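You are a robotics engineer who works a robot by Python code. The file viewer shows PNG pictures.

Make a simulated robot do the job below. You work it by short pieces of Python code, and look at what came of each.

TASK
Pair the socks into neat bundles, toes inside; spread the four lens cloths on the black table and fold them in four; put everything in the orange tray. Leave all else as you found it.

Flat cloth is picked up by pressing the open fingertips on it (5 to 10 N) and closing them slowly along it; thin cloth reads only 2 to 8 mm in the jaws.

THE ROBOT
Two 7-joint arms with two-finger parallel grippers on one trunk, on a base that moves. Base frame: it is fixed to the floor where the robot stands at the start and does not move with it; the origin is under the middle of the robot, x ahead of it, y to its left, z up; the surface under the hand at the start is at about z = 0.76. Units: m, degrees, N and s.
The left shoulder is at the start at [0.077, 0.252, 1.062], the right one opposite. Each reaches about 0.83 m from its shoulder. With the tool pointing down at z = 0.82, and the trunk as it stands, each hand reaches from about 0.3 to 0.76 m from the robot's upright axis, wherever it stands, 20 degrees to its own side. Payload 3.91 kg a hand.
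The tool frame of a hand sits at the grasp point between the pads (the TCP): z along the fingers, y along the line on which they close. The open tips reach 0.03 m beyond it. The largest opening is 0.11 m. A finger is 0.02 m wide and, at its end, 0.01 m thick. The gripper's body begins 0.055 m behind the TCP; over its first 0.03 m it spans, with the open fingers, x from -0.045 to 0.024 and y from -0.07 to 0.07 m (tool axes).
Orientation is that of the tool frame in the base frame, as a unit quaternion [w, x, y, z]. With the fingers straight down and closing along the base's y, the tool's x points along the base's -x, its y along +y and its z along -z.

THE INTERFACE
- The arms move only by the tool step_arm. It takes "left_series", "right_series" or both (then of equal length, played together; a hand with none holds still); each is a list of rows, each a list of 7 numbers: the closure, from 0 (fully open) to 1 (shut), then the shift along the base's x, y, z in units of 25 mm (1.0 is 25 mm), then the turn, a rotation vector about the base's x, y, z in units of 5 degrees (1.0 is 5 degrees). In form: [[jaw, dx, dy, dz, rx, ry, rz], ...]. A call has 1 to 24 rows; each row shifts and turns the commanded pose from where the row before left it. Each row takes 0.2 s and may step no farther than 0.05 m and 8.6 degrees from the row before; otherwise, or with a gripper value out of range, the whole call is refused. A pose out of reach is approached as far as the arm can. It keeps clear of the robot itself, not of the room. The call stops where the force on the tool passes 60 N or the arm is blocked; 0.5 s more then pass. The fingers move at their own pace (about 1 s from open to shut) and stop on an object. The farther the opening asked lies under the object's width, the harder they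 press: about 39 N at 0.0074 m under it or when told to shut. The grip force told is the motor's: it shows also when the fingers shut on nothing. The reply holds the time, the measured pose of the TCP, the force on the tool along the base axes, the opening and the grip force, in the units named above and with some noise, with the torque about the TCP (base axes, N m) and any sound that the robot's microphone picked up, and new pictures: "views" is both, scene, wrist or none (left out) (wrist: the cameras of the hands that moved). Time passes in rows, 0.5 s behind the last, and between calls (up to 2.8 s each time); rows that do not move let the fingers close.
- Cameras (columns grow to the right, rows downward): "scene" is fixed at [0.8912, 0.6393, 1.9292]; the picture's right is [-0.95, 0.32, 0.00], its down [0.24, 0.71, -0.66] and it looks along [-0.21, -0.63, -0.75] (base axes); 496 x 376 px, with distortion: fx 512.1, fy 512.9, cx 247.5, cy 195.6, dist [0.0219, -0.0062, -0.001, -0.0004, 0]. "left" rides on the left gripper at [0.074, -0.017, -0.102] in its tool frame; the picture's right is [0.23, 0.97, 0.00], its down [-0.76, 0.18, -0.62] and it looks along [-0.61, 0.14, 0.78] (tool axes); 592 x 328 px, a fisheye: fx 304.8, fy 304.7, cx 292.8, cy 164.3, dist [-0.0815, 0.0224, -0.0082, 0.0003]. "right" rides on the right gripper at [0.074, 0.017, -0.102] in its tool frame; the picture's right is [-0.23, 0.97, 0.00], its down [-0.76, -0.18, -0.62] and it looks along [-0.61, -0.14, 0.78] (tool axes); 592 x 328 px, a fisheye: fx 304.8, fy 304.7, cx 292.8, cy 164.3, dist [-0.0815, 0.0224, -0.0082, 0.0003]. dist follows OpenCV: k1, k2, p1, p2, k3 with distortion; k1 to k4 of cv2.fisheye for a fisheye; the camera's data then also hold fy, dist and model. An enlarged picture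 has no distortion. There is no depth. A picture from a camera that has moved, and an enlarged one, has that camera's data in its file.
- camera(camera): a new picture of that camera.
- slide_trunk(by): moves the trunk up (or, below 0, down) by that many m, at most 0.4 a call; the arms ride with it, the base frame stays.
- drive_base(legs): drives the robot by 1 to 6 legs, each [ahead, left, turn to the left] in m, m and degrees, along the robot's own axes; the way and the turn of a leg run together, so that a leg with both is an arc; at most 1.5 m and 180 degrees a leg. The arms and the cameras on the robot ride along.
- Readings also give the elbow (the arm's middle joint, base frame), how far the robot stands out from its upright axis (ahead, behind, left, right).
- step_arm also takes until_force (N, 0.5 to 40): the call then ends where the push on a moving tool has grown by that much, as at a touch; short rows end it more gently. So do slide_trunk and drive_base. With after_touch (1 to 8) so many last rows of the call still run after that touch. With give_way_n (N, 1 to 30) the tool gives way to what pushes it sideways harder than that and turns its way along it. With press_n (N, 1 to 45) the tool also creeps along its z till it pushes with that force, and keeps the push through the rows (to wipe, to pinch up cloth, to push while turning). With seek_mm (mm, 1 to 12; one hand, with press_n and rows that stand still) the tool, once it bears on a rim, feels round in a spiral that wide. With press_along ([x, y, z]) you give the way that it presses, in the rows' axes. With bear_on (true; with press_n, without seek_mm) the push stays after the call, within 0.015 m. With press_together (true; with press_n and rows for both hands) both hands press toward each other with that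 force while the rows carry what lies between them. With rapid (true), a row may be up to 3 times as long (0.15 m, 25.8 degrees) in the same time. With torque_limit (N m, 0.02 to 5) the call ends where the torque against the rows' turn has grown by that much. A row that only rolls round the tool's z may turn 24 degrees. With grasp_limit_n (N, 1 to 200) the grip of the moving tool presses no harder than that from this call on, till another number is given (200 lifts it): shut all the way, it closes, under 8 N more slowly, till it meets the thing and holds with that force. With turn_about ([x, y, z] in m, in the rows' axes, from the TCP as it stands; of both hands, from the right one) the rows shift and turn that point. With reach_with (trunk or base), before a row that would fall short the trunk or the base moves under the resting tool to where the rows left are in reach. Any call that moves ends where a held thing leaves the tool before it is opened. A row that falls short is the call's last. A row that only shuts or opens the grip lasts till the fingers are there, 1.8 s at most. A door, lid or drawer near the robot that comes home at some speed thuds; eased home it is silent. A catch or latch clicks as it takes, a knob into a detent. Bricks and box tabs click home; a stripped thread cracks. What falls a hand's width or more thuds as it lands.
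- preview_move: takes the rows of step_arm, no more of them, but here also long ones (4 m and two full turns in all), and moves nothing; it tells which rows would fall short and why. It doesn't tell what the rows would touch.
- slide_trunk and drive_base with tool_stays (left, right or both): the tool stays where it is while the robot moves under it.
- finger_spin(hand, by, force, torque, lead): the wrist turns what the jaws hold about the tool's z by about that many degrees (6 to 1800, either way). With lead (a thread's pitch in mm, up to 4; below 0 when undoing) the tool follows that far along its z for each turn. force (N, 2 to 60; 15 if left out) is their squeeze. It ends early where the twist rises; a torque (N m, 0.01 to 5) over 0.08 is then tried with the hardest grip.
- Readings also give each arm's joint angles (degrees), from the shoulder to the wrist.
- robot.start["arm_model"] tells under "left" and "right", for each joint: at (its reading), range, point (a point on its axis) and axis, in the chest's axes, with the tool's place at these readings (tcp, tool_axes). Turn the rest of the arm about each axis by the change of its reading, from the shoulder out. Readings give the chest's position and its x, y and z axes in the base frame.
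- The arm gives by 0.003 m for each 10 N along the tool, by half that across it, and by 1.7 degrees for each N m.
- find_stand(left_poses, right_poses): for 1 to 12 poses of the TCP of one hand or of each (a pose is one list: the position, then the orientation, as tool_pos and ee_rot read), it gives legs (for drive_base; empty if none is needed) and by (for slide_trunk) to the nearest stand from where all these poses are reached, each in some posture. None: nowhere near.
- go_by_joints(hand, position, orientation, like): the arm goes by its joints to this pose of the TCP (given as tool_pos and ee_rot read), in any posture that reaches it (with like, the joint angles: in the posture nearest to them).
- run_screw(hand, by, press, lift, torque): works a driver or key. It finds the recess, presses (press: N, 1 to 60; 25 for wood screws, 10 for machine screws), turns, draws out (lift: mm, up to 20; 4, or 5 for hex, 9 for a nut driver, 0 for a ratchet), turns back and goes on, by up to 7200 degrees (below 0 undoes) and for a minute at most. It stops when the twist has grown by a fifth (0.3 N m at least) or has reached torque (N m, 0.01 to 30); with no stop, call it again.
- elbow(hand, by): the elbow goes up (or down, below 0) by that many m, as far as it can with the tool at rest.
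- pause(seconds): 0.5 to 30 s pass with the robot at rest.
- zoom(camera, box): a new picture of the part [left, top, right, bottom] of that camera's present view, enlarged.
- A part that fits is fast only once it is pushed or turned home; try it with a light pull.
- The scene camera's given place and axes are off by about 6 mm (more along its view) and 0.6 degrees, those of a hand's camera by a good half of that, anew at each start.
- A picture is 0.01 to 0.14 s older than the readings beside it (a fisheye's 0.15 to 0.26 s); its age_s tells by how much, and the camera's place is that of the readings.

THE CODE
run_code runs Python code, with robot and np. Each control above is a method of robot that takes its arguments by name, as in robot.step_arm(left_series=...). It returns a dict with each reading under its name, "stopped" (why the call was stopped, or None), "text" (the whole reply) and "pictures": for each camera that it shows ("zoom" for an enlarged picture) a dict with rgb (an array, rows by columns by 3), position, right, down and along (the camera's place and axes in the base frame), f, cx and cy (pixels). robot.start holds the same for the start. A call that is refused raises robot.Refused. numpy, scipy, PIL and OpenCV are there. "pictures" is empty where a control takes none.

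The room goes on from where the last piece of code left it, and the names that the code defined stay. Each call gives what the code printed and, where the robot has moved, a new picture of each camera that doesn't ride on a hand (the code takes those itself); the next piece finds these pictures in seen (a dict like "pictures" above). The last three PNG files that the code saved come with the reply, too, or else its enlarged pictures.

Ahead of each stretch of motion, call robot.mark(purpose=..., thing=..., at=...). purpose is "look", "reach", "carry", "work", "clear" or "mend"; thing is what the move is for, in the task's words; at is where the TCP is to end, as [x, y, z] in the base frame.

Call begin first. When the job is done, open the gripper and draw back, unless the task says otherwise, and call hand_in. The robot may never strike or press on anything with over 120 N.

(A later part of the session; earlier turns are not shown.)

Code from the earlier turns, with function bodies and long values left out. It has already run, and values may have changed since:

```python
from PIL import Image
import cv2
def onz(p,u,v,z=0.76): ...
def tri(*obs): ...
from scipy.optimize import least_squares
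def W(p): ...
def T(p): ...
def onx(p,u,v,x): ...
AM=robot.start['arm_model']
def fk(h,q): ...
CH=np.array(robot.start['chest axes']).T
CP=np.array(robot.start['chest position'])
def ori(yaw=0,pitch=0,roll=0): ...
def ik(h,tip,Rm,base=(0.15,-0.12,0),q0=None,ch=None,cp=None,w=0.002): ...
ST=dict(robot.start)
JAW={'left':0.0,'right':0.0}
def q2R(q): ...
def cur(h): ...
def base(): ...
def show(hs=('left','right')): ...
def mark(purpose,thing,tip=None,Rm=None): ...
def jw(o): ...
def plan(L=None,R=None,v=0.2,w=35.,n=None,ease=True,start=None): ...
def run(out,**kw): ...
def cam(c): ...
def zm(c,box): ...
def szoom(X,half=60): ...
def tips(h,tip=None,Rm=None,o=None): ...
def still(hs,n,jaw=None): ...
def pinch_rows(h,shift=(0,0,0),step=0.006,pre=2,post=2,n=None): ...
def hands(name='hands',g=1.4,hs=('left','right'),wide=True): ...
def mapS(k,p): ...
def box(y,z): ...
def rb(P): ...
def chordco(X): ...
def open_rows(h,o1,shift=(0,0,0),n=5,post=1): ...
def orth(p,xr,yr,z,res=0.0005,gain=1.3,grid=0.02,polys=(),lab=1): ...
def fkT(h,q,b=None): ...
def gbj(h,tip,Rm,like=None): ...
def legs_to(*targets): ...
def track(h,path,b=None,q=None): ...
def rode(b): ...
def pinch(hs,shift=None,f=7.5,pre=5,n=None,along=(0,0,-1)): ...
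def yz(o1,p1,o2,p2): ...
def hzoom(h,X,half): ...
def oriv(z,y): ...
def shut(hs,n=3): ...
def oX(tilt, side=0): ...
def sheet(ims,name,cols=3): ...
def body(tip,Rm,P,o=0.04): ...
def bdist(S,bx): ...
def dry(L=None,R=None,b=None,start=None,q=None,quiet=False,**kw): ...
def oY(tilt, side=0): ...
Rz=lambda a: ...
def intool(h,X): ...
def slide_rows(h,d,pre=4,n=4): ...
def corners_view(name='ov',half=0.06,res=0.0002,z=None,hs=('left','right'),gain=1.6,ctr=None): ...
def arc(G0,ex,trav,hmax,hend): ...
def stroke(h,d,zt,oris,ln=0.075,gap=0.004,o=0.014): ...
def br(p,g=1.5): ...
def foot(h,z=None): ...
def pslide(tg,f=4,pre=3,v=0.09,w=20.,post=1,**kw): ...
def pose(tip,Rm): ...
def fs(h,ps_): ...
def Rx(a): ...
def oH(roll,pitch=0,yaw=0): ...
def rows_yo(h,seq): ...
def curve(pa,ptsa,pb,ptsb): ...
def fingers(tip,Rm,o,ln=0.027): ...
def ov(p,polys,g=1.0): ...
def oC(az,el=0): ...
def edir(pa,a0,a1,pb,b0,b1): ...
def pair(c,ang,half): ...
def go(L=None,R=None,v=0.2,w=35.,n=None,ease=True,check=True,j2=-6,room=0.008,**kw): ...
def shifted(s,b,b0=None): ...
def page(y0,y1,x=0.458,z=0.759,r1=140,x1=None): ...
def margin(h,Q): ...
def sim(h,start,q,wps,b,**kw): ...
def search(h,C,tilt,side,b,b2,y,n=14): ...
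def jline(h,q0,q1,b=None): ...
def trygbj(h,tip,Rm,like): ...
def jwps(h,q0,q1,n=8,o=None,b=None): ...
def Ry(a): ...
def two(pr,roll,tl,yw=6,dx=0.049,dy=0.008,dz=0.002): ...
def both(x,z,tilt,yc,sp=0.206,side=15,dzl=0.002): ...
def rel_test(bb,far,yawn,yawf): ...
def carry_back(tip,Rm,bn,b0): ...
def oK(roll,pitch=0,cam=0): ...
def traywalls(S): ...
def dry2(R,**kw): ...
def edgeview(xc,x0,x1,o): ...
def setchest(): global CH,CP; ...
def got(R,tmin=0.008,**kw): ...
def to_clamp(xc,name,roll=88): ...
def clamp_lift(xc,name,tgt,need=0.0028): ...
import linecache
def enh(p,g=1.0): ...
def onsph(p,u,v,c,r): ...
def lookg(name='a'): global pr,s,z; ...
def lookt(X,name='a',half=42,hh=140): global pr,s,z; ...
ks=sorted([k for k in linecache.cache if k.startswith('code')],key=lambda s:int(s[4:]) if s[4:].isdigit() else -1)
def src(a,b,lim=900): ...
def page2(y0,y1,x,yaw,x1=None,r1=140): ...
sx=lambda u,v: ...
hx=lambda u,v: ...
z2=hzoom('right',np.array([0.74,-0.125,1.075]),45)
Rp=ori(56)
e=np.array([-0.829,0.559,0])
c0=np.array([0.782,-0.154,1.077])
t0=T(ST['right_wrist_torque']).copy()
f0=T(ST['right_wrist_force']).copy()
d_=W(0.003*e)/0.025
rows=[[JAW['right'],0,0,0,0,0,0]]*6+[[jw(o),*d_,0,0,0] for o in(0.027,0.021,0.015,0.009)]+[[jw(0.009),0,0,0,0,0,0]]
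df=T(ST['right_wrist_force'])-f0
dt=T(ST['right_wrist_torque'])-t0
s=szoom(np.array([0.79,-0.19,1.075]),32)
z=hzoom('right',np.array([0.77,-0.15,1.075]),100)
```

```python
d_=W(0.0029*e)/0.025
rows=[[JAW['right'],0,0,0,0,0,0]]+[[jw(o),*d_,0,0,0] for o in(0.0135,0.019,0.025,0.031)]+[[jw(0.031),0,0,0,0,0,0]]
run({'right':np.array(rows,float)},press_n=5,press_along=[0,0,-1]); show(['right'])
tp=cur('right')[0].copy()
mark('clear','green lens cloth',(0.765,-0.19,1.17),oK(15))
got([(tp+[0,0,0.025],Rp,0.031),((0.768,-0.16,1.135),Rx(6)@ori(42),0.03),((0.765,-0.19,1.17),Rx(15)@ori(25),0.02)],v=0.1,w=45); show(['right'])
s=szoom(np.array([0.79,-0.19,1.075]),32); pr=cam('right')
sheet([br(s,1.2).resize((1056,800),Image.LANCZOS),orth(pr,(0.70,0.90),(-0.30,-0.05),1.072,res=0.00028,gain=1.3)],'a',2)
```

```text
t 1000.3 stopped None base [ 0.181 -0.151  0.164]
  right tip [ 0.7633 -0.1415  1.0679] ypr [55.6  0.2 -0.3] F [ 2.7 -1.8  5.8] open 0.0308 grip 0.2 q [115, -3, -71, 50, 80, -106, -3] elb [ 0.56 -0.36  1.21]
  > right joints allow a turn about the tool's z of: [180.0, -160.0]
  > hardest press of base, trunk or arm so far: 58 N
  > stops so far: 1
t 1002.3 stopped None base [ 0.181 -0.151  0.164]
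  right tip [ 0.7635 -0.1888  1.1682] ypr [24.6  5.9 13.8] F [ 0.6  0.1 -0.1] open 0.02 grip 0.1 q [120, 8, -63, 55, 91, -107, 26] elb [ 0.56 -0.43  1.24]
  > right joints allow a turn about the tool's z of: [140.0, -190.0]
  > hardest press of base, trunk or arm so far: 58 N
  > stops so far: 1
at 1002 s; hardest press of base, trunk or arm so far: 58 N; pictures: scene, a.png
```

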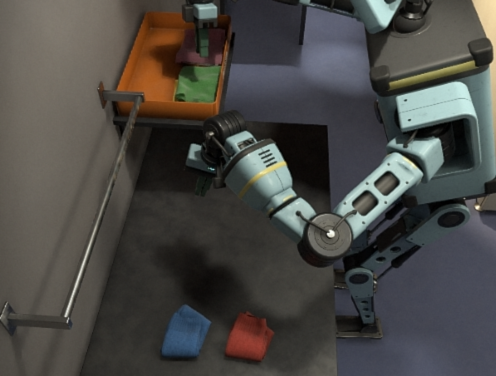

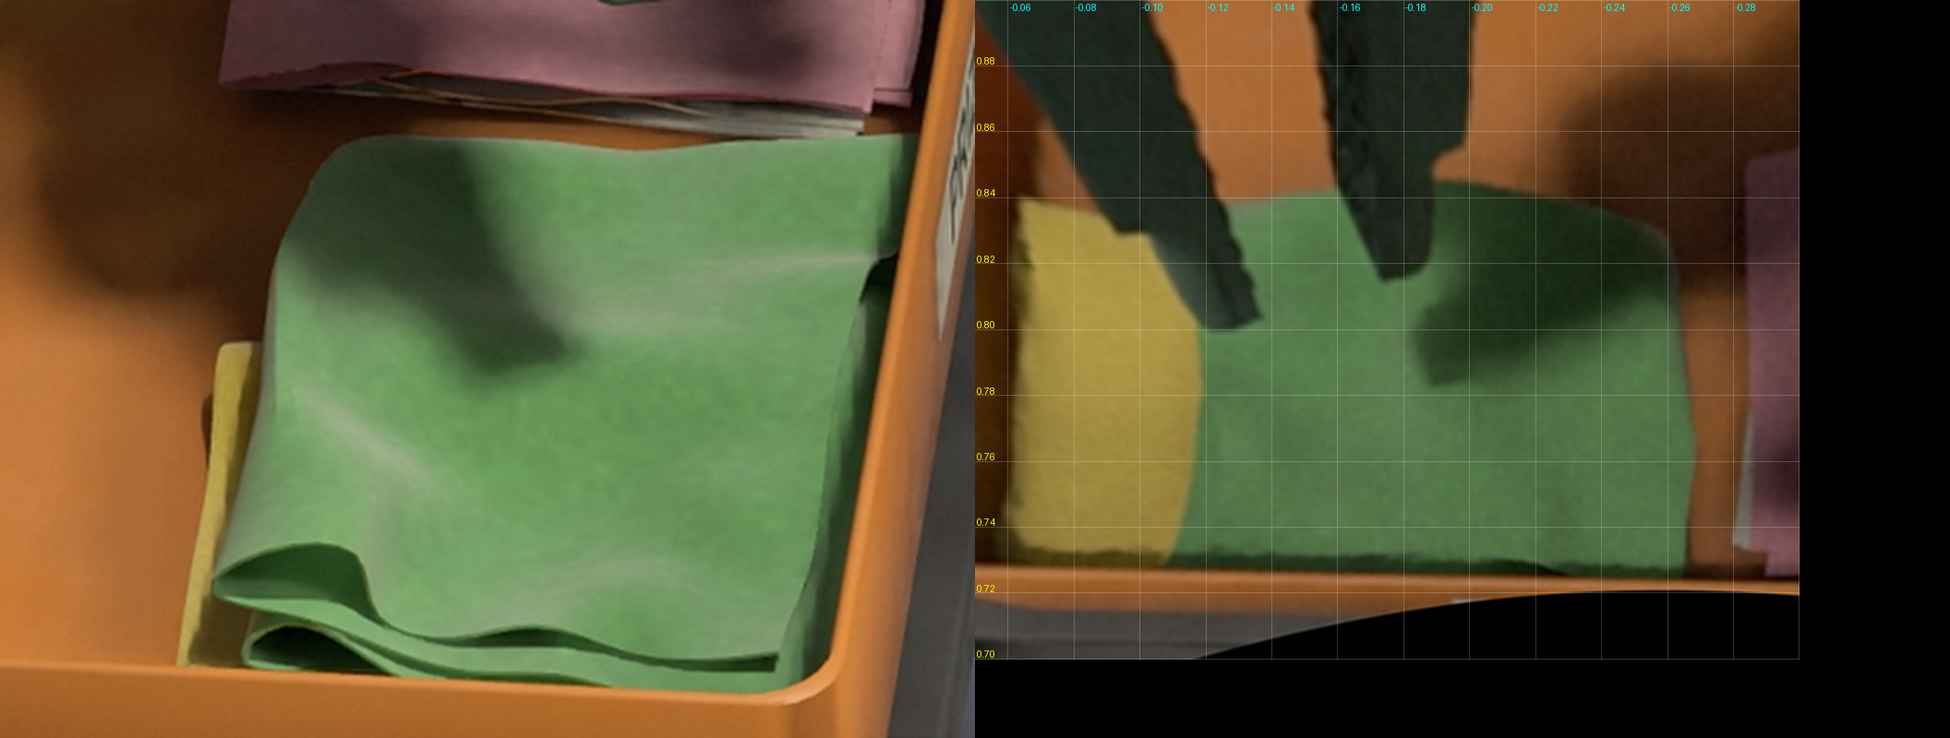

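```python
z=hzoom('right',np.array([0.775,-0.085,1.072]),65); z2=hzoom('right',np.array([0.735,-0.18,1.072]),70)
sheet([br(z,1.6).resize((850,850),Image.LANCZOS),br(z2,1.7).resize((850,850),Image.LANCZOS)],'a',2); print(z['position'])
```

```text
[ 0.6888 -0.2397  1.2916]
at 1002 s; hardest press of base, trunk or arm so far: 58 N; pictures: a.png
```

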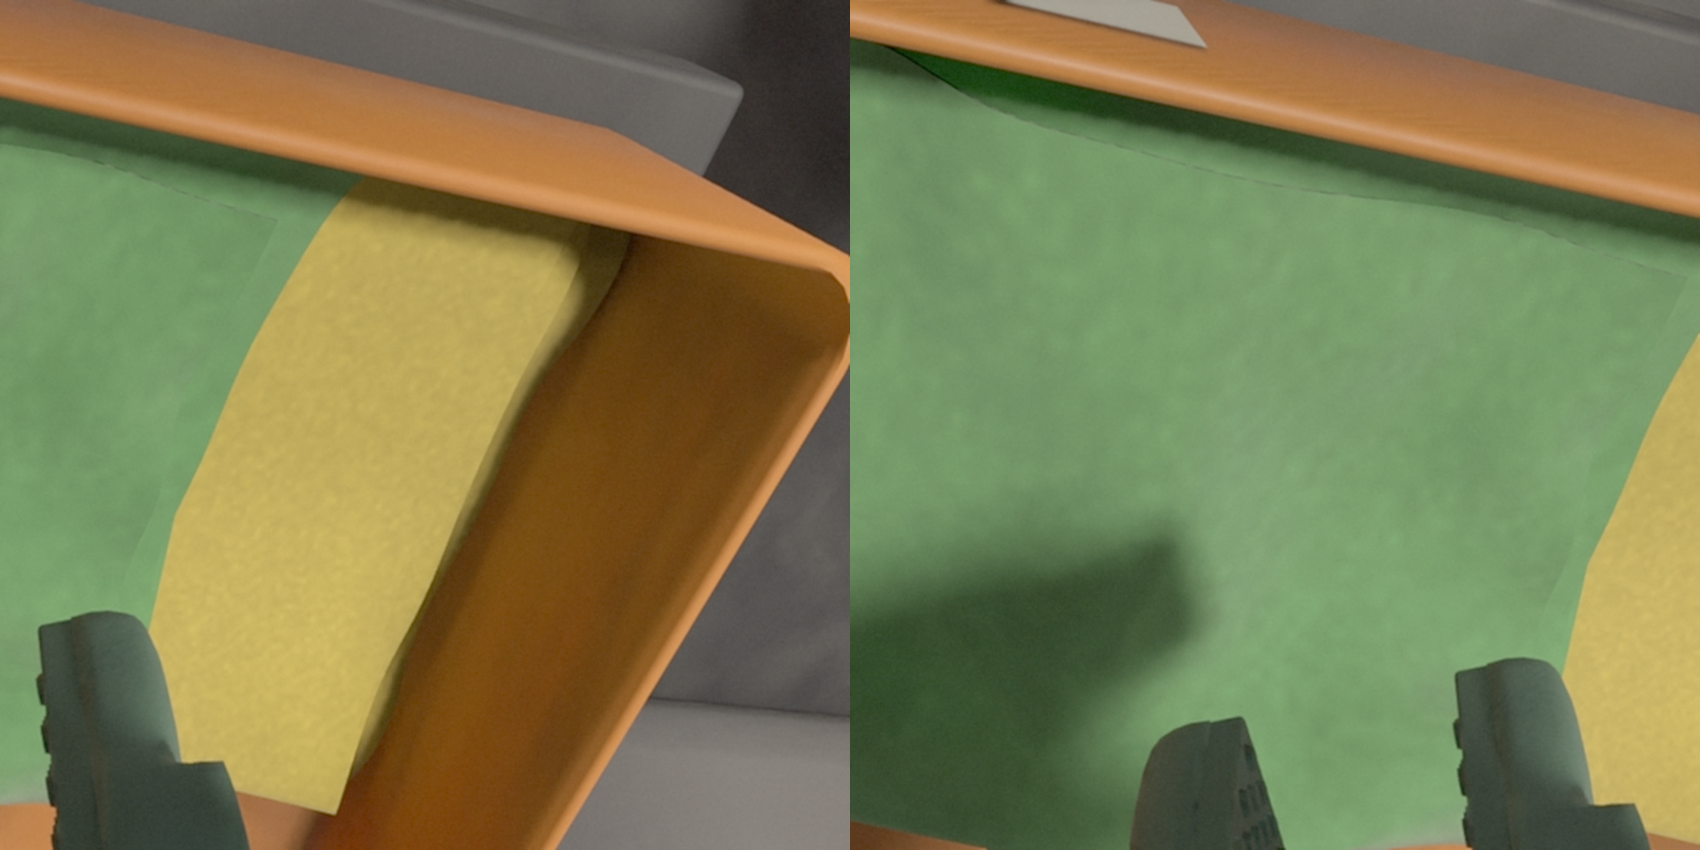

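```python
s=szoom(np.array([0.665,0.39,0.78]),62)
br(s,1.2).resize((1240,940),Image.LANCZOS).save('a.png')
orth(s,(0.50,0.84),(0.28,0.50),0.775,res=0.0004,gain=1.2).save('b.png')
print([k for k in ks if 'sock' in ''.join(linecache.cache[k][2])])
```

```text
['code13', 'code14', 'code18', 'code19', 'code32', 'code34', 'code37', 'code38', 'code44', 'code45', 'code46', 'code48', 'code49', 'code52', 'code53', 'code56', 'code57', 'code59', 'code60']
at 1002 s; hardest press of base, trunk or arm so far: 58 N; pictures: a.png, b.png
```

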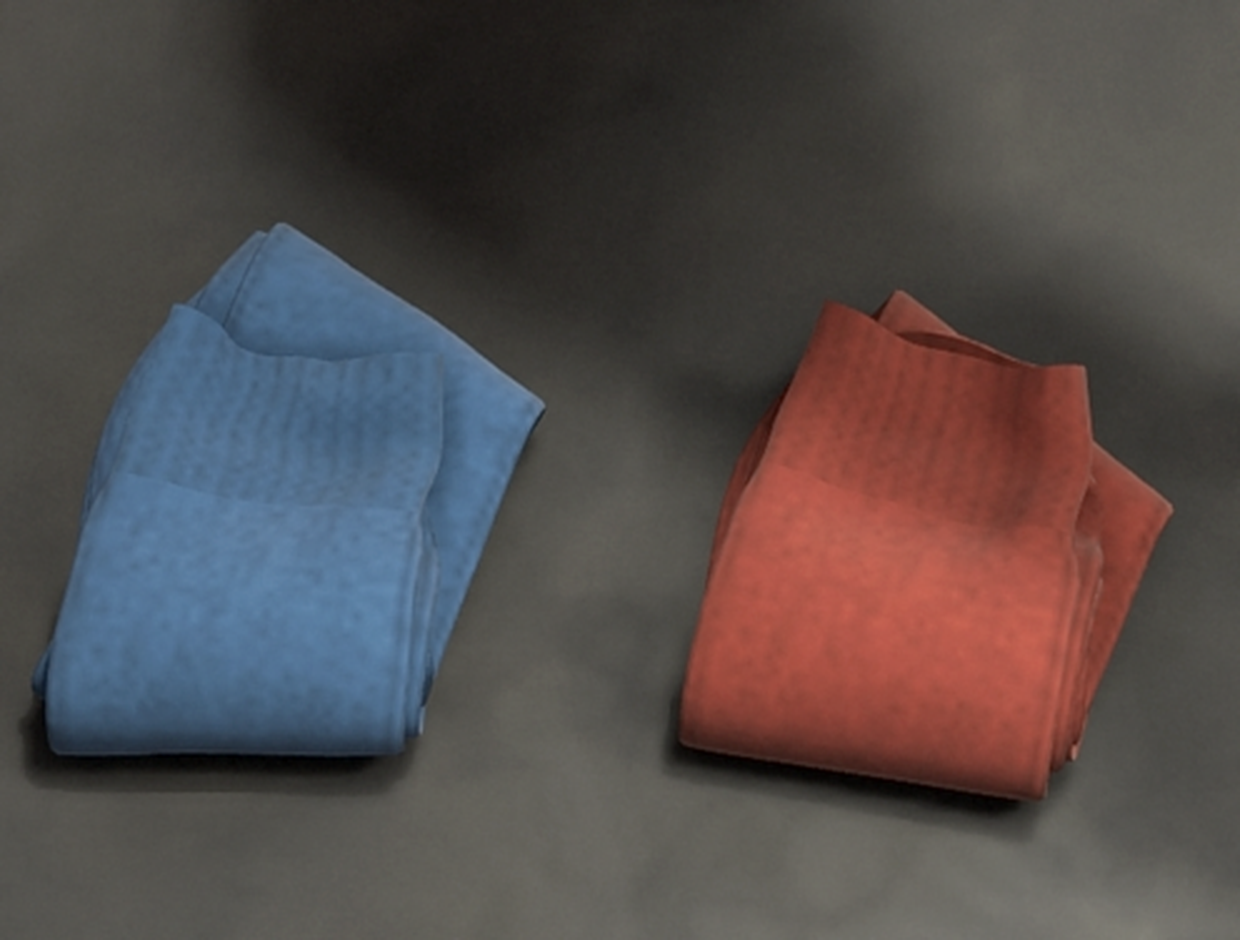

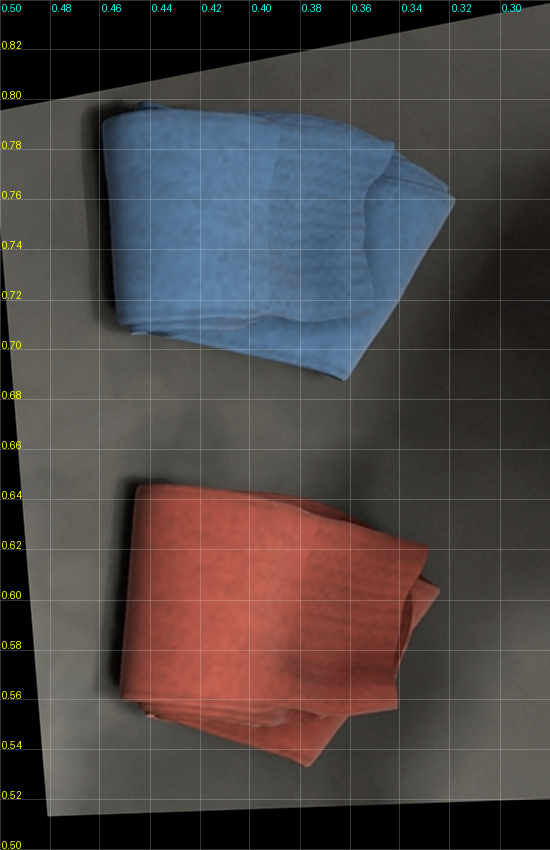

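```python
b0=base(); qL=np.array(ST['left_joint angles'],float)
def best(h,tip,Rm,b,seeds):
    out=[]
    for q0 in seeds:
        q,e,P=ik(h,tip,Rm,b,np.array(q0,float)); out.append((q,e,P))
    return out
for b in(b0,(0.176,-0.22,0),(0.10,-0.18,0)):
    print('== base',np.round(b,3))
    for yc in(0.30,0.42):
        for tl,yw in((90,0),(90,-20),(80,0)):
            for q,e,P in best('left',(0.38,yc,0.772),Rz(yw)@oY(tl),b,[[-10,45,-40,80,-60,-60,20]]):
                print('clamp',yc,tl,yw,q.round().astype(int).tolist(),round(e,3),'elb',P[3].round(2),'wr',P[5].round(2))
    for yt in(-0.105,-0.24):
        for q,e,P in best('left',(0.875,yt,1.088),oY(36),b,[qL]):
            print('place',yt,q.round().astype(int).tolist(),round(e,3),'elb',P[3].round(2),'wr',P[5].round(2))
    for tip in((0.60,0.41,0.775),(0.75,0.42,0.775)):
        for q,e,P in best('left',tip,oY(25),b,[qL]):
            print('press',tip,q.round().astype(int).tolist(),round(e,3),'elb',P[3].round(2),'wr',P[5].round(2))
```

```text
== base [ 0.181 -0.151  0.164]
clamp 0.3 90 0 [-28, 66, -38, 99, -107, -82, 66] 0.0 elb [0.13 0.4  1.06] wr [0.16 0.3  0.77]
clamp 0.3 90 -20 [-23, 72, -41, 90, -123, -82, 80] 0.0 elb [0.16 0.41 1.08] wr [0.17 0.38 0.77]
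clamp 0.3 80 0 [-31, 74, -38, 108, -98, -78, 62] 0.0 elb [0.15 0.41 1.1 ] wr [0.16 0.3  0.81]
clamp 0.42 90 0 [-37, 64, -18, 82, -115, -78, 90] 0.0 elb [0.11 0.39 1.08] wr [0.16 0.42 0.77]
clamp 0.42 90 -20 [-29, 62, -16, 65, -140, -83, 109] 0.0 elb [0.12 0.39 1.06] wr [0.17 0.5  0.77]
clamp 0.42 80 0 [-42, 77, -25, 90, -100, -79, 84] 0.0 elb [0.16 0.42 1.12] wr [0.16 0.42 0.81]
place -0.105 [105, 7, -61, 68, 43, -91, -41] 0.0 elb [0.56 0.11 1.15] wr [ 0.75 -0.11  1.27]
place -0.24 [117, -15, -79, 38, 57, -78, -37] 0.0 elb [ 0.54 -0.02  1.21] wr [ 0.75 -0.24  1.27]
press (0.6, 0.41, 0.775) [54, 88, -68, 98, 73, -31, -71] 0.0 elb [0.26 0.43 1.15] wr [0.51 0.41 0.97]
press (0.75, 0.42, 0.775) [56, 57, -35, 64, 66, -57, -96] 0.0 elb [0.36 0.37 1.03] wr [0.66 0.42 0.97]
== base [ 0.176 -0.22   0.   ]
clamp 0.3 90 0 [-36, 64, -21, 91, -112, -78, 80] 0.0 elb [0.11 0.32 1.07] wr [0.16 0.3  0.77]
clamp 0.3 90 -20 [-32, 66, -21, 78, -133, -80, 97] 0.0 elb [0.12 0.33 1.07] wr [0.17 0.38 0.77]
clamp 0.3 80 0 [-44, 75, -22, 99, -101, -76, 75] 0.0 elb [0.15 0.35 1.11] wr [0.16 0.3  0.81]
clamp 0.42 90 0 [-30, 64, -19, 67, -118, -80, 103] 0.0 elb [0.12 0.33 1.06] wr [0.16 0.42 0.77]
clamp 0.42 90 -20 [-14, 59, -19, 41, -148, -92, 124] 0.0 elb [0.14 0.31 1.02] wr [0.17 0.5  0.77]
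clamp 0.42 80 0 [-39, 76, -24, 76, -105, -77, 98] 0.0 elb [0.16 0.35 1.11] wr [0.16 0.42 0.81]
place -0.105 [103, 16, -58, 74, 45, -91, -45] 0.0 elb [0.55 0.1  1.14] wr [ 0.75 -0.1   1.27]
place -0.24 [110, -3, -67, 56, 46, -86, -38] 0.0 elb [ 0.56 -0.01  1.18] wr [ 0.75 -0.24  1.27]
press (0.6, 0.41, 0.775) [53, 87, -66, 84, 95, -30, -97] 0.0 elb [0.26 0.36 1.15] wr [0.51 0.41 0.97]
press (0.75, 0.42, 0.775) [64, 52, -31, 43, 70, -58, -116] 0.0 elb [0.39 0.28 1.04] wr [0.66 0.42 0.97]
== base [ 0.1  -0.18  0.  ]
clamp 0.3 90 0 [-18, 69, -36, 97, -102, -74, 70] 0.0 elb [0.08 0.37 1.06] wr [0.16 0.3  0.77]
clamp 0.3 90 -20 [-16, 72, -36, 86, -124, -72, 89] 0.0 elb [0.09 0.38 1.07] wr [0.17 0.38 0.77]
clamp 0.3 80 0 [-23, 77, -35, 106, -92, -69, 66] 0.0 elb [0.1  0.39 1.1 ] wr [0.16 0.3  0.81]
clamp 0.42 90 0 [-23, 67, -22, 77, -112, -71, 94] 0.0 elb [0.07 0.37 1.06] wr [0.16 0.42 0.77]
clamp 0.42 90 -20 [-13, 64, -22, 58, -142, -78, 117] 0.0 elb [0.08 0.36 1.04] wr [0.17 0.5  0.77]
clamp 0.42 80 0 [-33, 78, -21, 86, -101, -67, 89] 0.0 elb [0.1  0.39 1.11] wr [0.16 0.42 0.81]
place -0.105 [108, -5, -42, 34, 29, -79, -62] 0.0 elb [0.48 0.02 1.18] wr [ 0.75 -0.1   1.27]
place -0.24 [119, -22, -90, 11, 72, -57, -53] 0.189 elb [ 0.44 -0.08  1.22] wr [ 0.72 -0.22  1.25]
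press (0.6, 0.41, 0.775) [52, 74, -50, 78, 79, -44, -89] 0.0 elb [0.22 0.38 1.09] wr [0.51 0.41 0.97]
press (0.75, 0.42, 0.775) [86, 36, -50, 11, 78, -50, -126] 0.046 elb [0.41 0.25 1.07] wr [0.65 0.41 0.97]
at 1002 s; hardest press of base, trunk or arm so far: 58 N; pictures: none, as the robot has not moved
```

```python
def dryL(L,**kw):
    d=dry(L=L,**kw); out,path=plan(L,None,start=kw.get('start'),v=kw.get('v',0.2),w=kw.get('w',35))
    Q,E,PP=track('left',path['left'],kw.get('b'),None if kw.get('q') is None else kw['q']['left'])
    tw=[traywalls(body(t,r,P,o=0.012)) for t,r,P in zip(path['left'][0],path['left'][1].as_matrix(),PP)]
    print('   tray',round(min(tw),3),'q',Q[-1].round().astype(int).tolist(),'max dq',np.abs(np.diff(Q,axis=0)).max(0).round().astype(int).tolist()); return d
bn=(0.176,-0.235,0); b0=base(); sh=np.array([bn[0]-b0[0],bn[1]-b0[1],0])
Rs=oY(22)
Rw=[((0.67,-0.27,1.19),oK(18,5),0.02),((0.56,-0.38,1.10),oK(10,10),0.02),((0.50,-0.44,0.98),oK(0,12),0.02)]
Lw=[((0.70,0.28,0.98),oY(20),0.003),((0.64,0.42,0.91),Rs,0.003),(np.array([0.606,0.408,0.85])-sh,Rs,0.003)]
d=dry(L=Lw,R=Rw,v=0.22); d=shifted(d,bn)
d=dryL([((0.606,0.408,0.78),Rs),((0.413,0.408,0.78),Rs)],b=bn,**d)
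d=dryL([((0.405,0.408,0.815),oY(30)),((0.365,0.408,0.82),oY(55)),((0.335,0.408,0.79),oY(80)),((0.345,0.408,0.77),oY(90)),((0.381,0.408,0.77),oY(90))],b=bn,**d)
d=dryL([((0.39,0.40,0.83),oY(82)),((0.50,0.30,1.0),oY(60)),((0.60,0.05,1.19),oY(48)),((0.72,-0.18,1.235),oY(42)),((0.90,-0.258,1.21),oY(40))],b=bn,**d)
d=dryL([((0.92,-0.258,1.14),oY(40)),((0.885,-0.258,1.08),oY(38))],b=bn,**d)
```

```text
left n 13 err 0.0 min [58, 50, -60, 86, 67, -99, -98] max [90, 92, -49, 106, 96, -45, -46] elb [0.25 0.43 1.17] {}
right n 13 err 0.0384 min [88, 8, -63, 55, 88, -108, 26] max [121, 71, -51, 139, 102, -98, 72] elb [ 0.36 -0.71  1.14] {}
   hand-hand 0.244
left n 10 err 0.0002 min [47, 85, -95, 79, 96, -44, -129] max [58, 109, -60, 102, 127, -11, -98] elb [0.18 0.34 1.24] {}
   hand-hand 0.394
   tray 0.412 q [58, 109, -95, 102, 127, -11, -129] max dq [6, 5, 10, 5, 9, 7, 11]
left n 13 err 0.1137 min [58, 109, -133, 75, 127, -57, -172] max [154, 147, -95, 106, 139, -11, -129] elb [0.04 0.22 0.99] {}
   hand-hand 0.394
   tray 0.437 q [154, 147, -133, 79, 135, -50, -172] max dq [18, 10, 12, 8, 8, 10, 11]
left n 29 err 1.1661 min [-43, 132, -133, 79, -164, -115, -172] max [170, 147, 124, 142, 164, 61, 172] elb [0.08 0.18 0.92] {}
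   hand-hand 0.263
   tray 0.118 q [170, 147, 124, 86, -164, 61, 124] max dq [213, 7, 190, 23, 238, 176, 344]
left n 6 err 1.1661 min [170, 147, 124, 86, -164, 61, 124] max [170, 147, 124, 86, -164, 61, 124] elb [0.08 0.18 0.92] {'shelf': -0.021, 'wall': 0.057}
   hand-hand 0.254
   tray 0.031 q [170, 147, 124, 86, -164, 61, 124] max dq [0, 0, 0, 0, 0, 0, 0]
at 1002 s; hardest press of base, trunk or arm so far: 58 N; pictures: none, as the robot has not moved
```

```python
def ikel(h,tip,Rm,b,q0,q3):
    """IK with joint 3 held near q3"""
    Rb=Rz(b[2]); ob=np.array([b[0],b[1],0]); tcp=np.asarray(tip)-0.03*Rm[:,2]
    pt=CH.T@(Rb.T@(tcp-ob)-CP); Rt=CH.T@Rb.T@Rm; rg=np.array(AM[h]['range'])
    def f(q):
        p,Rq,_,_=fk(h,q); return np.r_[(p-pt)*10,cv2.Rodrigues(Rq@Rt.T)[0].ravel(),0.002*(q[2]-q3)]
    s_=least_squares(f,np.clip(np.array(q0,float),rg[:,0]+.1,rg[:,1]-.1),bounds=(rg[:,0],rg[:,1]),x_scale=50,max_nfev=100)
    return s_.x,float(np.linalg.norm(s_.fun[:6]))
Rs=oY(45)
for x0 in(0.606,0.755):
  for q3 in(-40,-20,0):
    q,e=ikel('left',(x0,0.408,0.80),Rs,bn,[30,60,q3,80,30,-45,-40],q3); print('== start',x0,q.round(),round(e,3))
    st=dict(start={'left':(np.array([x0,0.408,0.80]),Rs),'right':(np.array([0.5,-0.52,0.98]),oK(0,12))},q={'left':q,'right':np.array([88,50,-60,120,90,-100,60.])})
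    d=dryL([((x0,0.408,0.78),Rs),((0.413,0.408,0.78),Rs)],b=bn,quiet=True,**st)
    d=dryL([((0.405,0.408,0.815),oY(50)),((0.365,0.408,0.82),oY(65)),((0.335,0.408,0.79),oY(82)),((0.345,0.408,0.77),oY(90)),((0.381,0.408,0.77),oY(90))],b=bn,quiet=True,**d)
    d=dryL([((0.39,0.40,0.83),oY(84)),((0.52,0.30,1.0),oY(68)),((0.62,0.05,1.19),oY(52)),((0.72,-0.18,1.235),oY(44)),((0.90,-0.258,1.21),oY(40))],b=bn,**d)
```

```text
== start 0.606 [ 14.  94. -40.  87.  35.   6. -31.] 0.0
   tray 0.437 q [14, 105, -79, 98, 86, 42, -81] max dq [5, 4, 9, 4, 23, 9, 22]
   tray 0.437 q [18, 75, -96, 65, 93, 100, -81] max dq [2, 8, 5, 10, 2, 11, 3]
left n 29 err 0.4601 min [-10, 75, -97, 65, -90, -14, -124] max [41, 145, 39, 144, 164, 100, 172] elb [0.25 0.35 1.2 ] {}
   hand-hand 0.23
   tray 0.117 q [33, 93, -6, 139, -90, 24, 172] max dq [43, 52, 44, 33, 254, 33, 263]
== start 0.606 [-14. 100. -20.  87.  69.  12. -59.] 0.0
   tray 0.437 q [-6, 107, -65, 98, 91, 48, -81] max dq [14, 4, 15, 4, 12, 10, 9]
   tray 0.437 q [3, 74, -76, 65, 87, 96, -81] max dq [3, 8, 4, 10, 1, 10, 3]
left n 29 err 0.2962 min [-10, -15, -147, 31, -65, -13, -125] max [170, 144, 39, 144, 164, 96, 164] elb [ 0.5  -0.09  1.33] {}
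   hand-hand 0.23
   tray 0.117 q [144, -15, -133, 31, -58, 63, 131] max dq [180, 135, 186, 35, 229, 54, 257]
== start 0.606 [ -23.   75.   18.   87.   99.  -18. -115.] 0.005
   tray 0.437 q [-44, 43, 45, 98, 106, -30, -145] max dq [8, 9, 8, 4, 2, 4, 7]
   tray 0.417 q [-22, -7, 45, 88, 133, -58, -170] max dq [41, 12, 54, 13, 50, 46, 11]
left n 29 err 0.2093 min [21, -12, -67, 31, 51, -114, -172] max [126, 54, 110, 144, 80, -82, -17] elb [ 0.53 -0.08  1.27] {}
   hand-hand 0.23
   tray 0.117 q [126, -12, -66, 31, 52, -82, -50] max dq [14, 11, 17, 16, 5, 7, 15]
== start 0.755 [  52.   65.  -40.   59.   95.  -30. -118.] 0.0
   tray 0.394 q [-60, 54, 43, 98, 138, -17, -165] max dq [44, 8, 39, 5, 24, 5, 23]
   tray 0.437 q [15, -6, 102, 79, 87, -91, -172] max dq [30, 11, 26, 8, 26, 24, 3]
left n 29 err 0.201 min [-7, -12, -68, 31, 50, -115, -172] max [126, 53, 104, 144, 123, -68, -16] elb [ 0.53 -0.08  1.27] {}
   hand-hand 0.23
   tray 0.117 q [126, -12, -67, 31, 54, -82, -49] max dq [32, 10, 44, 16, 44, 34, 15]
== start 0.755 [  45.   59.  -20.   59.   82.  -38. -118.] 0.0
   tray 0.392 q [-46, 44, 45, 98, 108, -29, -145] max dq [20, 9, 15, 5, 6, 6, 7]
   tray 0.419 q [-14, -6, 46, 78, 138, -59, -170] max dq [20, 12, 44, 7, 46, 22, 11]
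left n 29 err 0.1638 min [-13, -12, -67, 31, 52, -114, -172] max [126, 76, 81, 144, 138, -61, -17] elb [ 0.53 -0.08  1.27] {}
   hand-hand 0.23
   tray 0.117 q [126, -12, -67, 31, 53, -82, -50] max dq [27, 13, 28, 16, 17, 14, 15]
== start 0.755 [  42.   49.   -0.   59.   68.  -48. -122.] 0.0
   tray 0.385 q [-31, 34, 50, 98, 91, -45, -141] max dq [9, 5, 7, 5, 4, 1, 6]
   tray 0.322 q [-7, 0, 61, 81, 119, -67, -171] max dq [34, 8, 45, 9, 37, 48, 11]
left n 29 err 0.1911 min [-11, -12, -68, 31, 51, -114, -172] max [126, 53, 104, 144, 125, -63, -16] elb [ 0.53 -0.08  1.27] {}
   hand-hand 0.23
   tray 0.117 q [126, -12, -68, 31, 54, -82, -49] max dq [32, 10, 47, 16, 46, 35, 15]
at 1002 s; hardest press of base, trunk or arm so far: 58 N; pictures: none, as the robot has not moved
```

```python
qL=np.array(ST['left_joint angles'],float)
for bn in((0.18,-0.151,0),(0.178,-0.20,0),(0.178,-0.24,0)):
    print('===== base',bn)
    for xc in(0.60,):
        R0_=oY(20,8); R1_=oY(8,-40)
        q,e=ikel('left',(0.75,0.41,0.78),R0_,bn,qL,-55)
        qr,e2=ikel('right',(xc,-0.4245,0.765),Rz(-20)@oK(88),bn,[40,42,-38,54,143,-90,-32],-38); print('right clamp',qr.round(),round(e2,3))
        st=dict(start={'left':(np.array([0.75,0.41,0.78]),R0_),'right':(np.array([xc,-0.4245,0.765]),Rz(-20)@oK(88))},q={'left':q,'right':qr})
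        d=dryL([((0.66,0.05,0.775),oY(14,-20)),((xc+0.012,-0.36,0.775),R1_)],b=bn,**st)
        st2=dict(start={'left':(np.array([0.6,0.2,0.9]),oY(20)),'right':st['start']['right']},q={'left':qL,'right':qr})
        for yt in(-0.17,-0.32):
            d=dry2([((xc,-0.42,0.81),Rz(-20)@oK(84)),((0.58,-0.385,0.92),Rz(-20)@oK(70)),((0.58,-0.34,1.12),Rz(-20)@oK(60)),((0.66,-0.28,1.25),Rz(-20)@oK(56)),((0.905,yt+0.075,1.22),Rz(-20)@oK(58,5)),((0.90,yt+0.04,1.14),Rz(-20)@oK(52,3)),((0.895,yt,1.083),Rz(-20)@oK(46))],b=bn,**st2)
```

```text
===== base (0.18, -0.151, 0)
right clamp [ 29.  50. -38.  72. 159. -65. -36.] 0.0
left n 22 err 0.0 min [59, -3, -67, 68, 46, -67, -80] max [68, 62, -55, 107, 63, -57, -29] elb [0.45 0.06 0.93] {}
   hand-hand 0.115
   tray 0.072 q [61, -3, -67, 77, 46, -57, -30] max dq [2, 5, 1, 6, 2, 2, 4]
right n 29 err 0.0002 min [27, -5, -56, 22, 92, -76, -36] max [120, 86, -33, 132, 160, -30, 84] elb [ 0.56 -0.43  1.17] {'shelf': -0.032, 'wall': 0.056}
   hand-hand 0.389
   tray 0.021 q [107, 8, -56, 40, 92, -72, 45]
right n 27 err 0.0002 min [27, 15, -52, 38, 96, -81, -36] max [114, 86, -33, 133, 160, -30, 85] elb [ 0.54 -0.51  1.16] {'shelf': -0.032, 'wall': 0.056}
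   hand-hand 0.394
   tray -0.007 q [105, 22, -52, 42, 96, -81, 35]
===== base (0.178, -0.2, 0)
right clamp [ 28.  47. -38.  78. 156. -58. -35.] 0.0
left n 22 err 0.0 min [59, 5, -66, 57, 49, -64, -91] max [70, 64, -55, 107, 69, -56, -30] elb [0.44 0.05 0.93] {}
   hand-hand 0.115
   tray 0.072 q [61, 5, -66, 86, 49, -58, -30] max dq [2, 5, 1, 7, 2, 2, 5]
right n 29 err 0.0114 min [28, -16, -61, 3, 98, -72, -35] max [125, 79, -38, 135, 156, -23, 89] elb [ 0.55 -0.37  1.22] {'shelf': -0.032, 'wall': 0.056}
   hand-hand 0.371
   tray 0.023 q [116, -10, -59, 5, 100, -72, 30]
right n 27 err 0.0002 min [28, 11, -61, 36, 102, -75, -35] max [117, 79, -38, 135, 156, -23, 90] elb [ 0.55 -0.54  1.17] {'shelf': -0.032, 'wall': 0.056}
   hand-hand 0.394
   tray -0.007 q [108, 19, -61, 42, 102, -75, 39]
===== base (0.178, -0.24, 0)
right clamp [ 28.  44. -38.  81. 153. -52. -33.] 0.0
left n 22 err 0.0 min [59, 12, -66, 45, 52, -61, -103] max [73, 66, -55, 107, 74, -55, -31] elb [0.44 0.05 0.93] {}
   hand-hand 0.115
   tray 0.072 q [61, 12, -66, 91, 52, -58, -31] max dq [3, 5, 1, 9, 2, 1, 6]
right n 29 err 0.0254 min [28, -15, -76, 8, 96, -67, -33] max [126, 74, -38, 137, 153, -17, 94] elb [ 0.55 -0.4   1.21] {'shelf': -0.032, 'wall': 0.056}
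   hand-hand 0.353
   tray 0.023 q [115, -11, -68, 11, 105, -67, 36]
right n 27 err 0.0002 min [28, 7, -76, 32, 96, -70, -33] max [120, 74, -38, 137, 153, -17, 95] elb [ 0.55 -0.56  1.18] {'shelf': -0.032, 'wall': 0.056}
   hand-hand 0.394
   tray -0.007 q [110, 17, -69, 42, 107, -70, 41]
at 1002 s; hardest press of base, trunk or arm so far: 58 N; pictures: none, as the robot has not moved
```

```python
xc=0.60; Rc=Rz(-20)@oK(88); Rs=oY(12,-5)
Rw=[((0.67,-0.25,1.185),Rz(-5)@oK(25),0.02),((0.575,-0.33,1.10),Rz(-10)@oK(40),0.03),((0.575,-0.42,0.93),Rz(-16)@oK(62),0.05),((0.585,-0.465,0.82),Rz(-20)@oK(82),0.07),((xc-0.006,-0.44,0.783),Rc,0.07)]
Lw=[((0.71,0.22,0.99),oY(17),0.003),((0.68,0.30,0.95),oY(16),0.003),((0.64,0.37,0.90),oY(14,-2),0.003),((0.61,0.40,0.86),Rs,0.003),((0.60,0.402,0.835),Rs,0.003)]
d=dry(L=Lw,R=Rw,v=0.25,w=40); print(d['q'])
d=dryL([((0.60,0.402,0.775),Rs),((0.606,0.05,0.775),oY(10,-22)),((0.612,-0.385,0.775),oY(8,-42))],**d)
mark('reach','red socks',(0.60,0.402,0.778),Rs)
go(L=Lw,R=Rw,v=0.25,w=40); setchest(); show()
pl=cam('left'); zl=hzoom('left',np.array([0.60,0.39,0.78]),100)
sheet([orth(pl,(0.50,0.70),(0.29,0.49),0.785,res=0.00034,gain=1.3,polys=foot('left')),br(zl,1.3)],'a',2)
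```

```text
left n 20 err 0.0001 min [60, 50, -58, 95, 67, -99, -84] max [90, 87, -50, 106, 90, -57, -46] elb [0.27 0.43 1.16] {}
right n 20 err 0.0002 min [17, 8, -63, 55, 91, -107, -32] max [121, 86, -26, 128, 159, -39, 79] elb [ 0.26 -0.65  0.96] {}
   hand-hand 0.244
{'left': array([ 59.5269,  87.2655, -57.8423,  95.0549,  89.7839, -57.3648, -84.4983]), 'right': array([ 23.7277,  50.9252, -29.1337,  75.5251, 155.3435, -65.869 , -32.1899])}
left n 25 err 0.0002 min [56, -5, -71, 73, 49, -63, -87] max [65, 87, -58, 114, 90, -51, -26] elb [0.46 0.04 0.94] {}
   hand-hand 0.107
   tray 0.087 q [65, -5, -71, 73, 49, -52, -29] max dq [2, 5, 2, 6, 4, 3, 7]
t 1007.3 stopped None base [ 0.181 -0.151  0.164]
  left tip [0.5996 0.4016 0.8352] ypr [-91.4   4.9  12.3] F [0.9 0.6 1.6] open 0.0024 grip 0.1 q [57, 87, -56, 95, 90, -57, -85] elb [0.26 0.43 1.16]
  right tip [ 0.5941 -0.4398  0.7824] ypr [-19.9   0.2  87.9] F [ 0.2 -0.4  0.7] open 0.0702 grip 0.1 q [22, 49, -25, 75, 151, -67, -30] elb [ 0.26 -0.65  0.95]
  > left joints allow a turn about the tool's z of: [80.0, -250.0]
  > right joints allow a turn about the tool's z of: [210.0, -160.0]
  > hardest press of base, trunk or arm so far: 58 N
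  > stops so far: 1
at 1007 s; hardest press of base, trunk or arm so far: 58 N; pictures: scene, a.png
```

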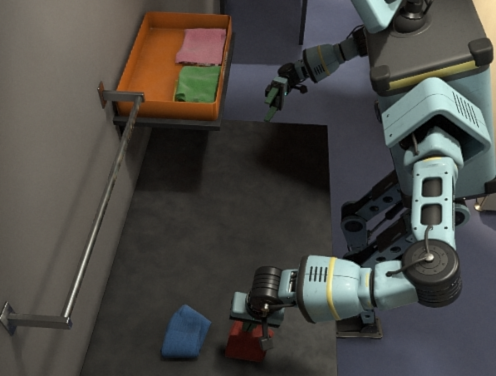

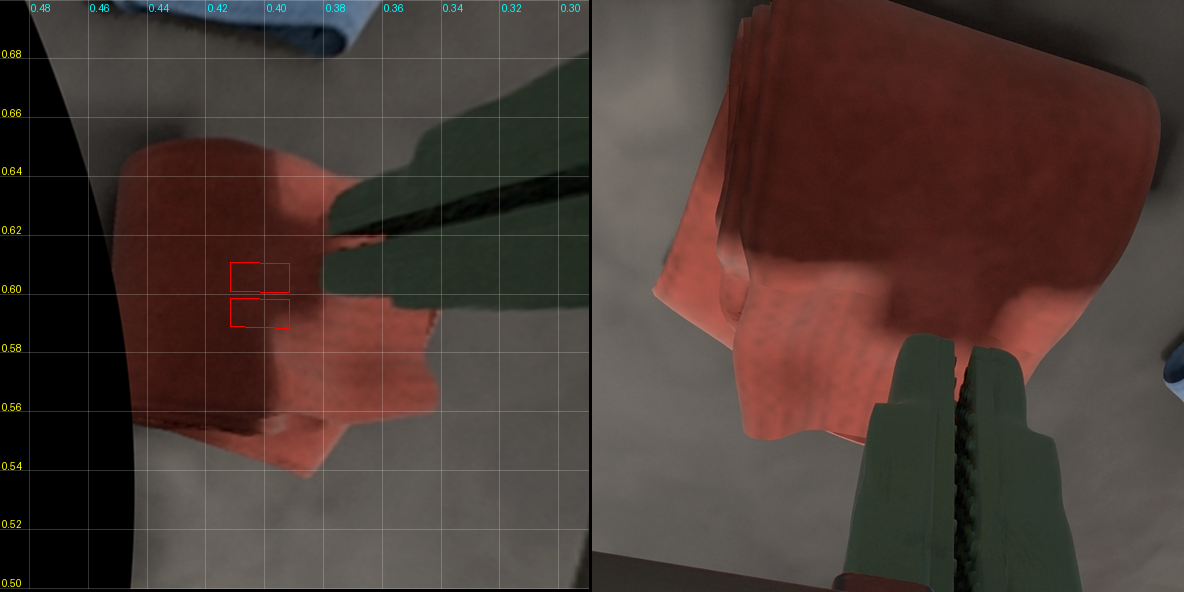

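```python
go(L=[((0.60,0.405,0.797),Rs)],v=0.08)
tp=cur('left')[0].copy()
run({'left':rows_yo('left',[(tp-[0,0,0.004*i],0.003) for i in range(1,9)])},until_force=2.5); show(['left'])
mark('carry','red socks',(0.612,-0.385,0.778),oY(8,-42))
pslide({'left':[((0.606,0.05),oY(10,-22)),((0.612,-0.335),oY(8,-40))]},f=5,v=0.16,pre=2,bear_on=True); setchest(); show()
zr=hzoom('right',np.array([0.60,-0.40,0.775]),95); zl=hzoom('left',np.array([0.60,-0.36,0.775]),110); s=szoom(np.array([0.60,-0.37,0.78]),40)
sheet([br(zr,1.5),br(zl,1.5),br(s,1.4)],'a',3)
```

```text
STOPPED: stopped in row 5 (left hand): the force on the tool changed by as much as was asked; the commanded pose now lies on the row's line, as far along as the tool got
t 1010.0 stopped stopped in row 5 (left hand): the force on the tool changed by as much as was asked; the commanded pose now lies on the row's line, as far along as the tool got base [ 0.181 -0.151  0.164]
  left tip [0.6005 0.4052 0.7861] ypr [-90.7   5.   11.8] F [0.8 0.8 4. ] open 0.0024 grip 0.0 q [54, 83, -57, 90, 88, -53, -86] elb [0.28 0.43 1.13]
  > left joints allow a turn about the tool's z of: [80.0, -250.0]
  > hardest press of base, trunk or arm so far: 58 N
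  > stops so far: 1
  > stopped in row 5 (left hand): the force on the tool changed by as much as was asked; the commanded pose now lies on the row's line, as far along as the tool got
t 1016.7 stopped None base [ 0.181 -0.151  0.164]
  left tip [ 0.6115 -0.3353  0.7868] ypr [-96.7  39.4  10.4] F [1.4 2.5 4.3] open 0.0024 grip 0.1 q [62, 1, -66, 84, 47, -60, -29] elb [0.45 0.08 0.93]
  right tip [ 0.5942 -0.4397  0.7829] ypr [-19.9   0.1  87.9] F [ 0.1 -0.3  0.9] open 0.0702 grip 0.0 q [22, 49, -25, 75, 151, -67, -30] elb [ 0.26 -0.65  0.95]
  > left joints allow a turn about the tool's z of: [310.0, -100.0]
  > hardest press of base, trunk or arm so far: 58 N
  > stops so far: 1
at 1017 s; hardest press of base, trunk or arm so far: 58 N; pictures: scene, a.png
```

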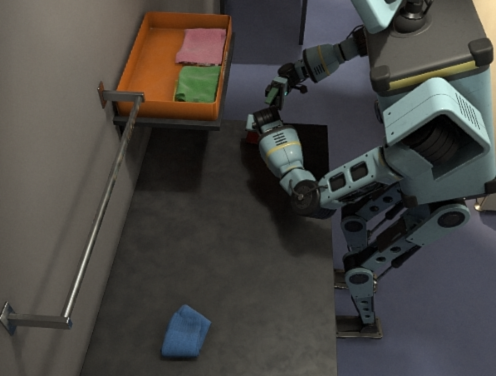

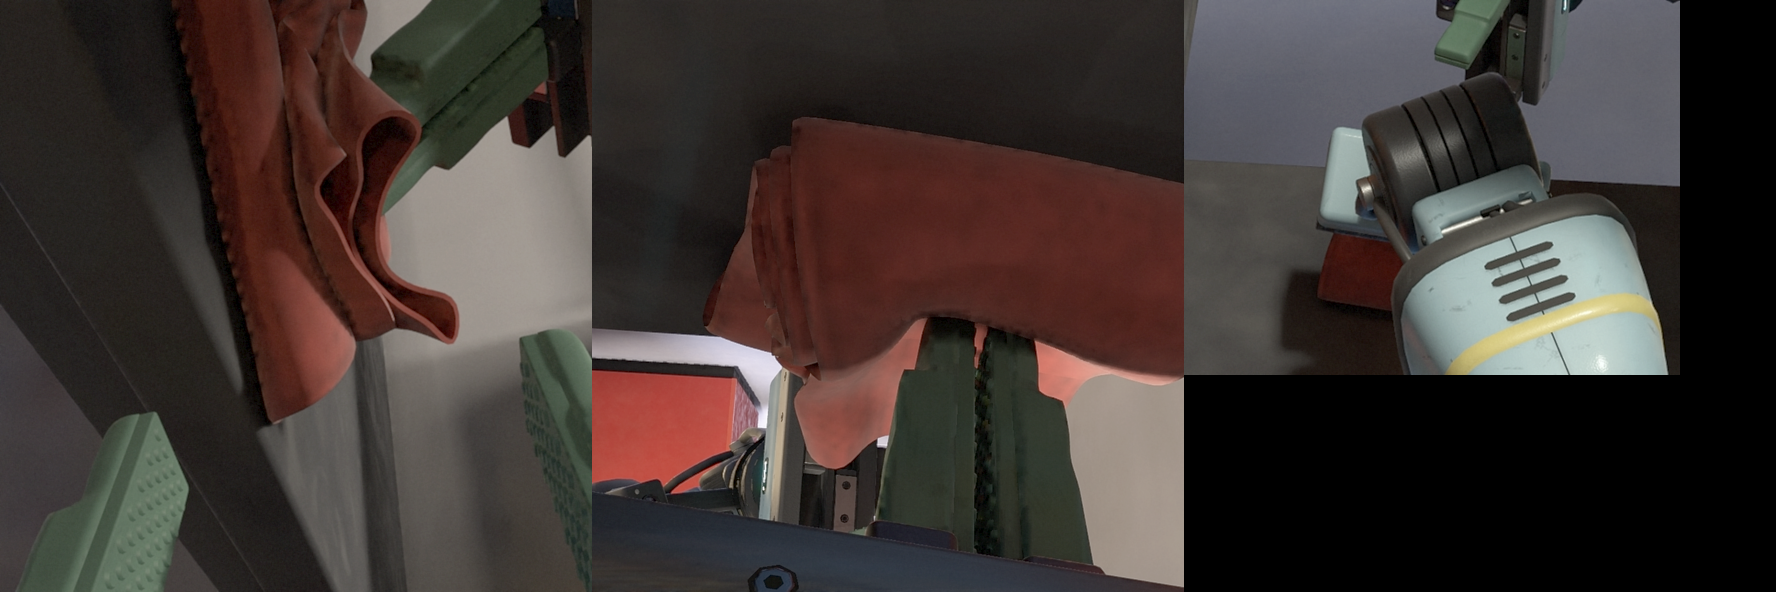

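```python
print(zr['position'].round(3))
print('crease far corner',onz(zr,268,423,0.761).round(4),'crease foot mid',onz(zr,215,200,0.761).round(4),onz(zr,235,290,0.761).round(4))
for nm,uv,xs in(('upper cuff near',(400,115),(0.565,0.57,0.575)),('upper cuff mid',(380,215),(0.59,0.595,0.6)),('upper cuff far',(452,340),(0.625,0.63,0.635)),('lower cuff near',(320,185),(0.57,0.575,0.58)),('lower cuff mid',(335,245),(0.59,0.6)),('lower cuff far',(392,325),(0.625,0.63))):
    print(nm,[onx(zr,*uv,x).round(3).tolist() for x in xs])
print('upper cuff near tri',tri((zr,410,122),(zl,835-592,465)))
E=[(np.array([(x,-0.417,zz) for x in(0.5,0.7)]),(0,255,255)) for zz in(0.759,0.736)]
ov(zr,E+fingers(*cur('right'),0.07),1.5).resize((888,888)).save('a.png')
```

```text
[ 0.478 -0.537  0.803]
crease far corner [ 0.6176 -0.4205  0.761 ] crease foot mid [ 0.5787 -0.3898  0.761 ] [ 0.5927 -0.4025  0.761 ]
upper cuff near [[0.565, -0.397, 0.802], [0.57, -0.389, 0.802], [0.575, -0.381, 0.802]]
upper cuff mid [[0.59, -0.392, 0.795], [0.595, -0.385, 0.794], [0.6, -0.379, 0.794]]
upper cuff far [[0.625, -0.399, 0.806], [0.63, -0.394, 0.806], [0.635, -0.389, 0.806]]
lower cuff near [[0.57, -0.405, 0.786], [0.575, -0.398, 0.785], [0.58, -0.391, 0.784]]
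lower cuff mid [[0.59, -0.398, 0.784], [0.6, -0.386, 0.783]]
lower cuff far [[0.625, -0.39, 0.792], [0.63, -0.385, 0.791]]
upper cuff near tri (array([ 0.5801, -0.3774,  0.8055]), [0.0014, 0.0014])
at 1017 s; hardest press of base, trunk or arm so far: 58 N; pictures: a.png
```

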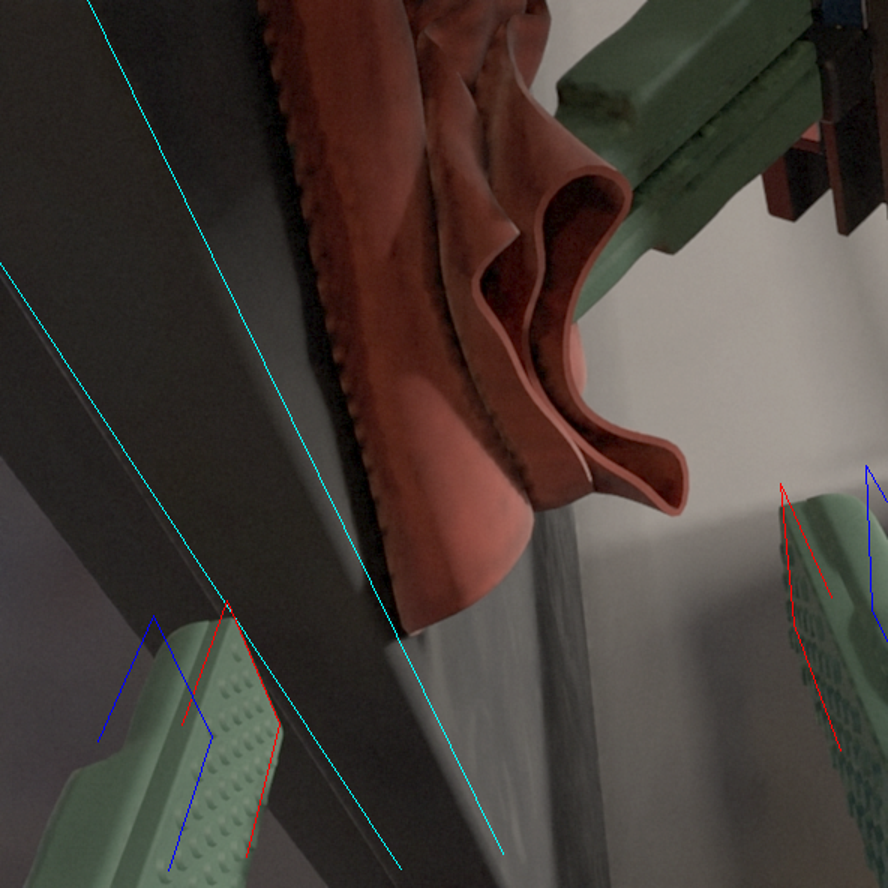

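```python
mark('reach','red socks',(0.601,-0.426,0.783),Rc)
go(R=[((0.601,-0.426,0.783),Rc,0.07)],v=0.06,room=None)
mark('carry','red socks',(0.612,-0.389,0.786),oY(8,-40))
pslide({'left':[((0.612,-0.389),None)]},f=5,v=0.05,pre=1,bear_on=True); setchest(); show()
zr=hzoom('right',np.array([0.60,-0.435,0.78]),105); zl=hzoom('left',np.array([0.60,-0.41,0.785]),110)
sheet([ov(zr,E,1.5).resize((800,800)),br(zl,1.5).resize((800,800))],'a',2)
```

```text
Traceback (most recent call last):
  File "code407", line 4, in <module>
    pslide({'left':[((0.612,-0.389),None)]},f=5,v=0.05,pre=1,bear_on=True); setchest(); show()
    ~~~~~~^^^^^^^^^^^^^^^^^^^^^^^^^^^^^^^^^^^^^^^^^^^^^^^^^^^^^^^^^^^^^^^^
  File "code105", line 8, in pslide
    Q,E,PP=track(h,path[h]); assert Q[:,1].min()>-6
                                    ^^^^^^^^^^^^^^^
AssertionError
at 1018 s; hardest press of base, trunk or arm so far: 58 N; pictures: scene
```

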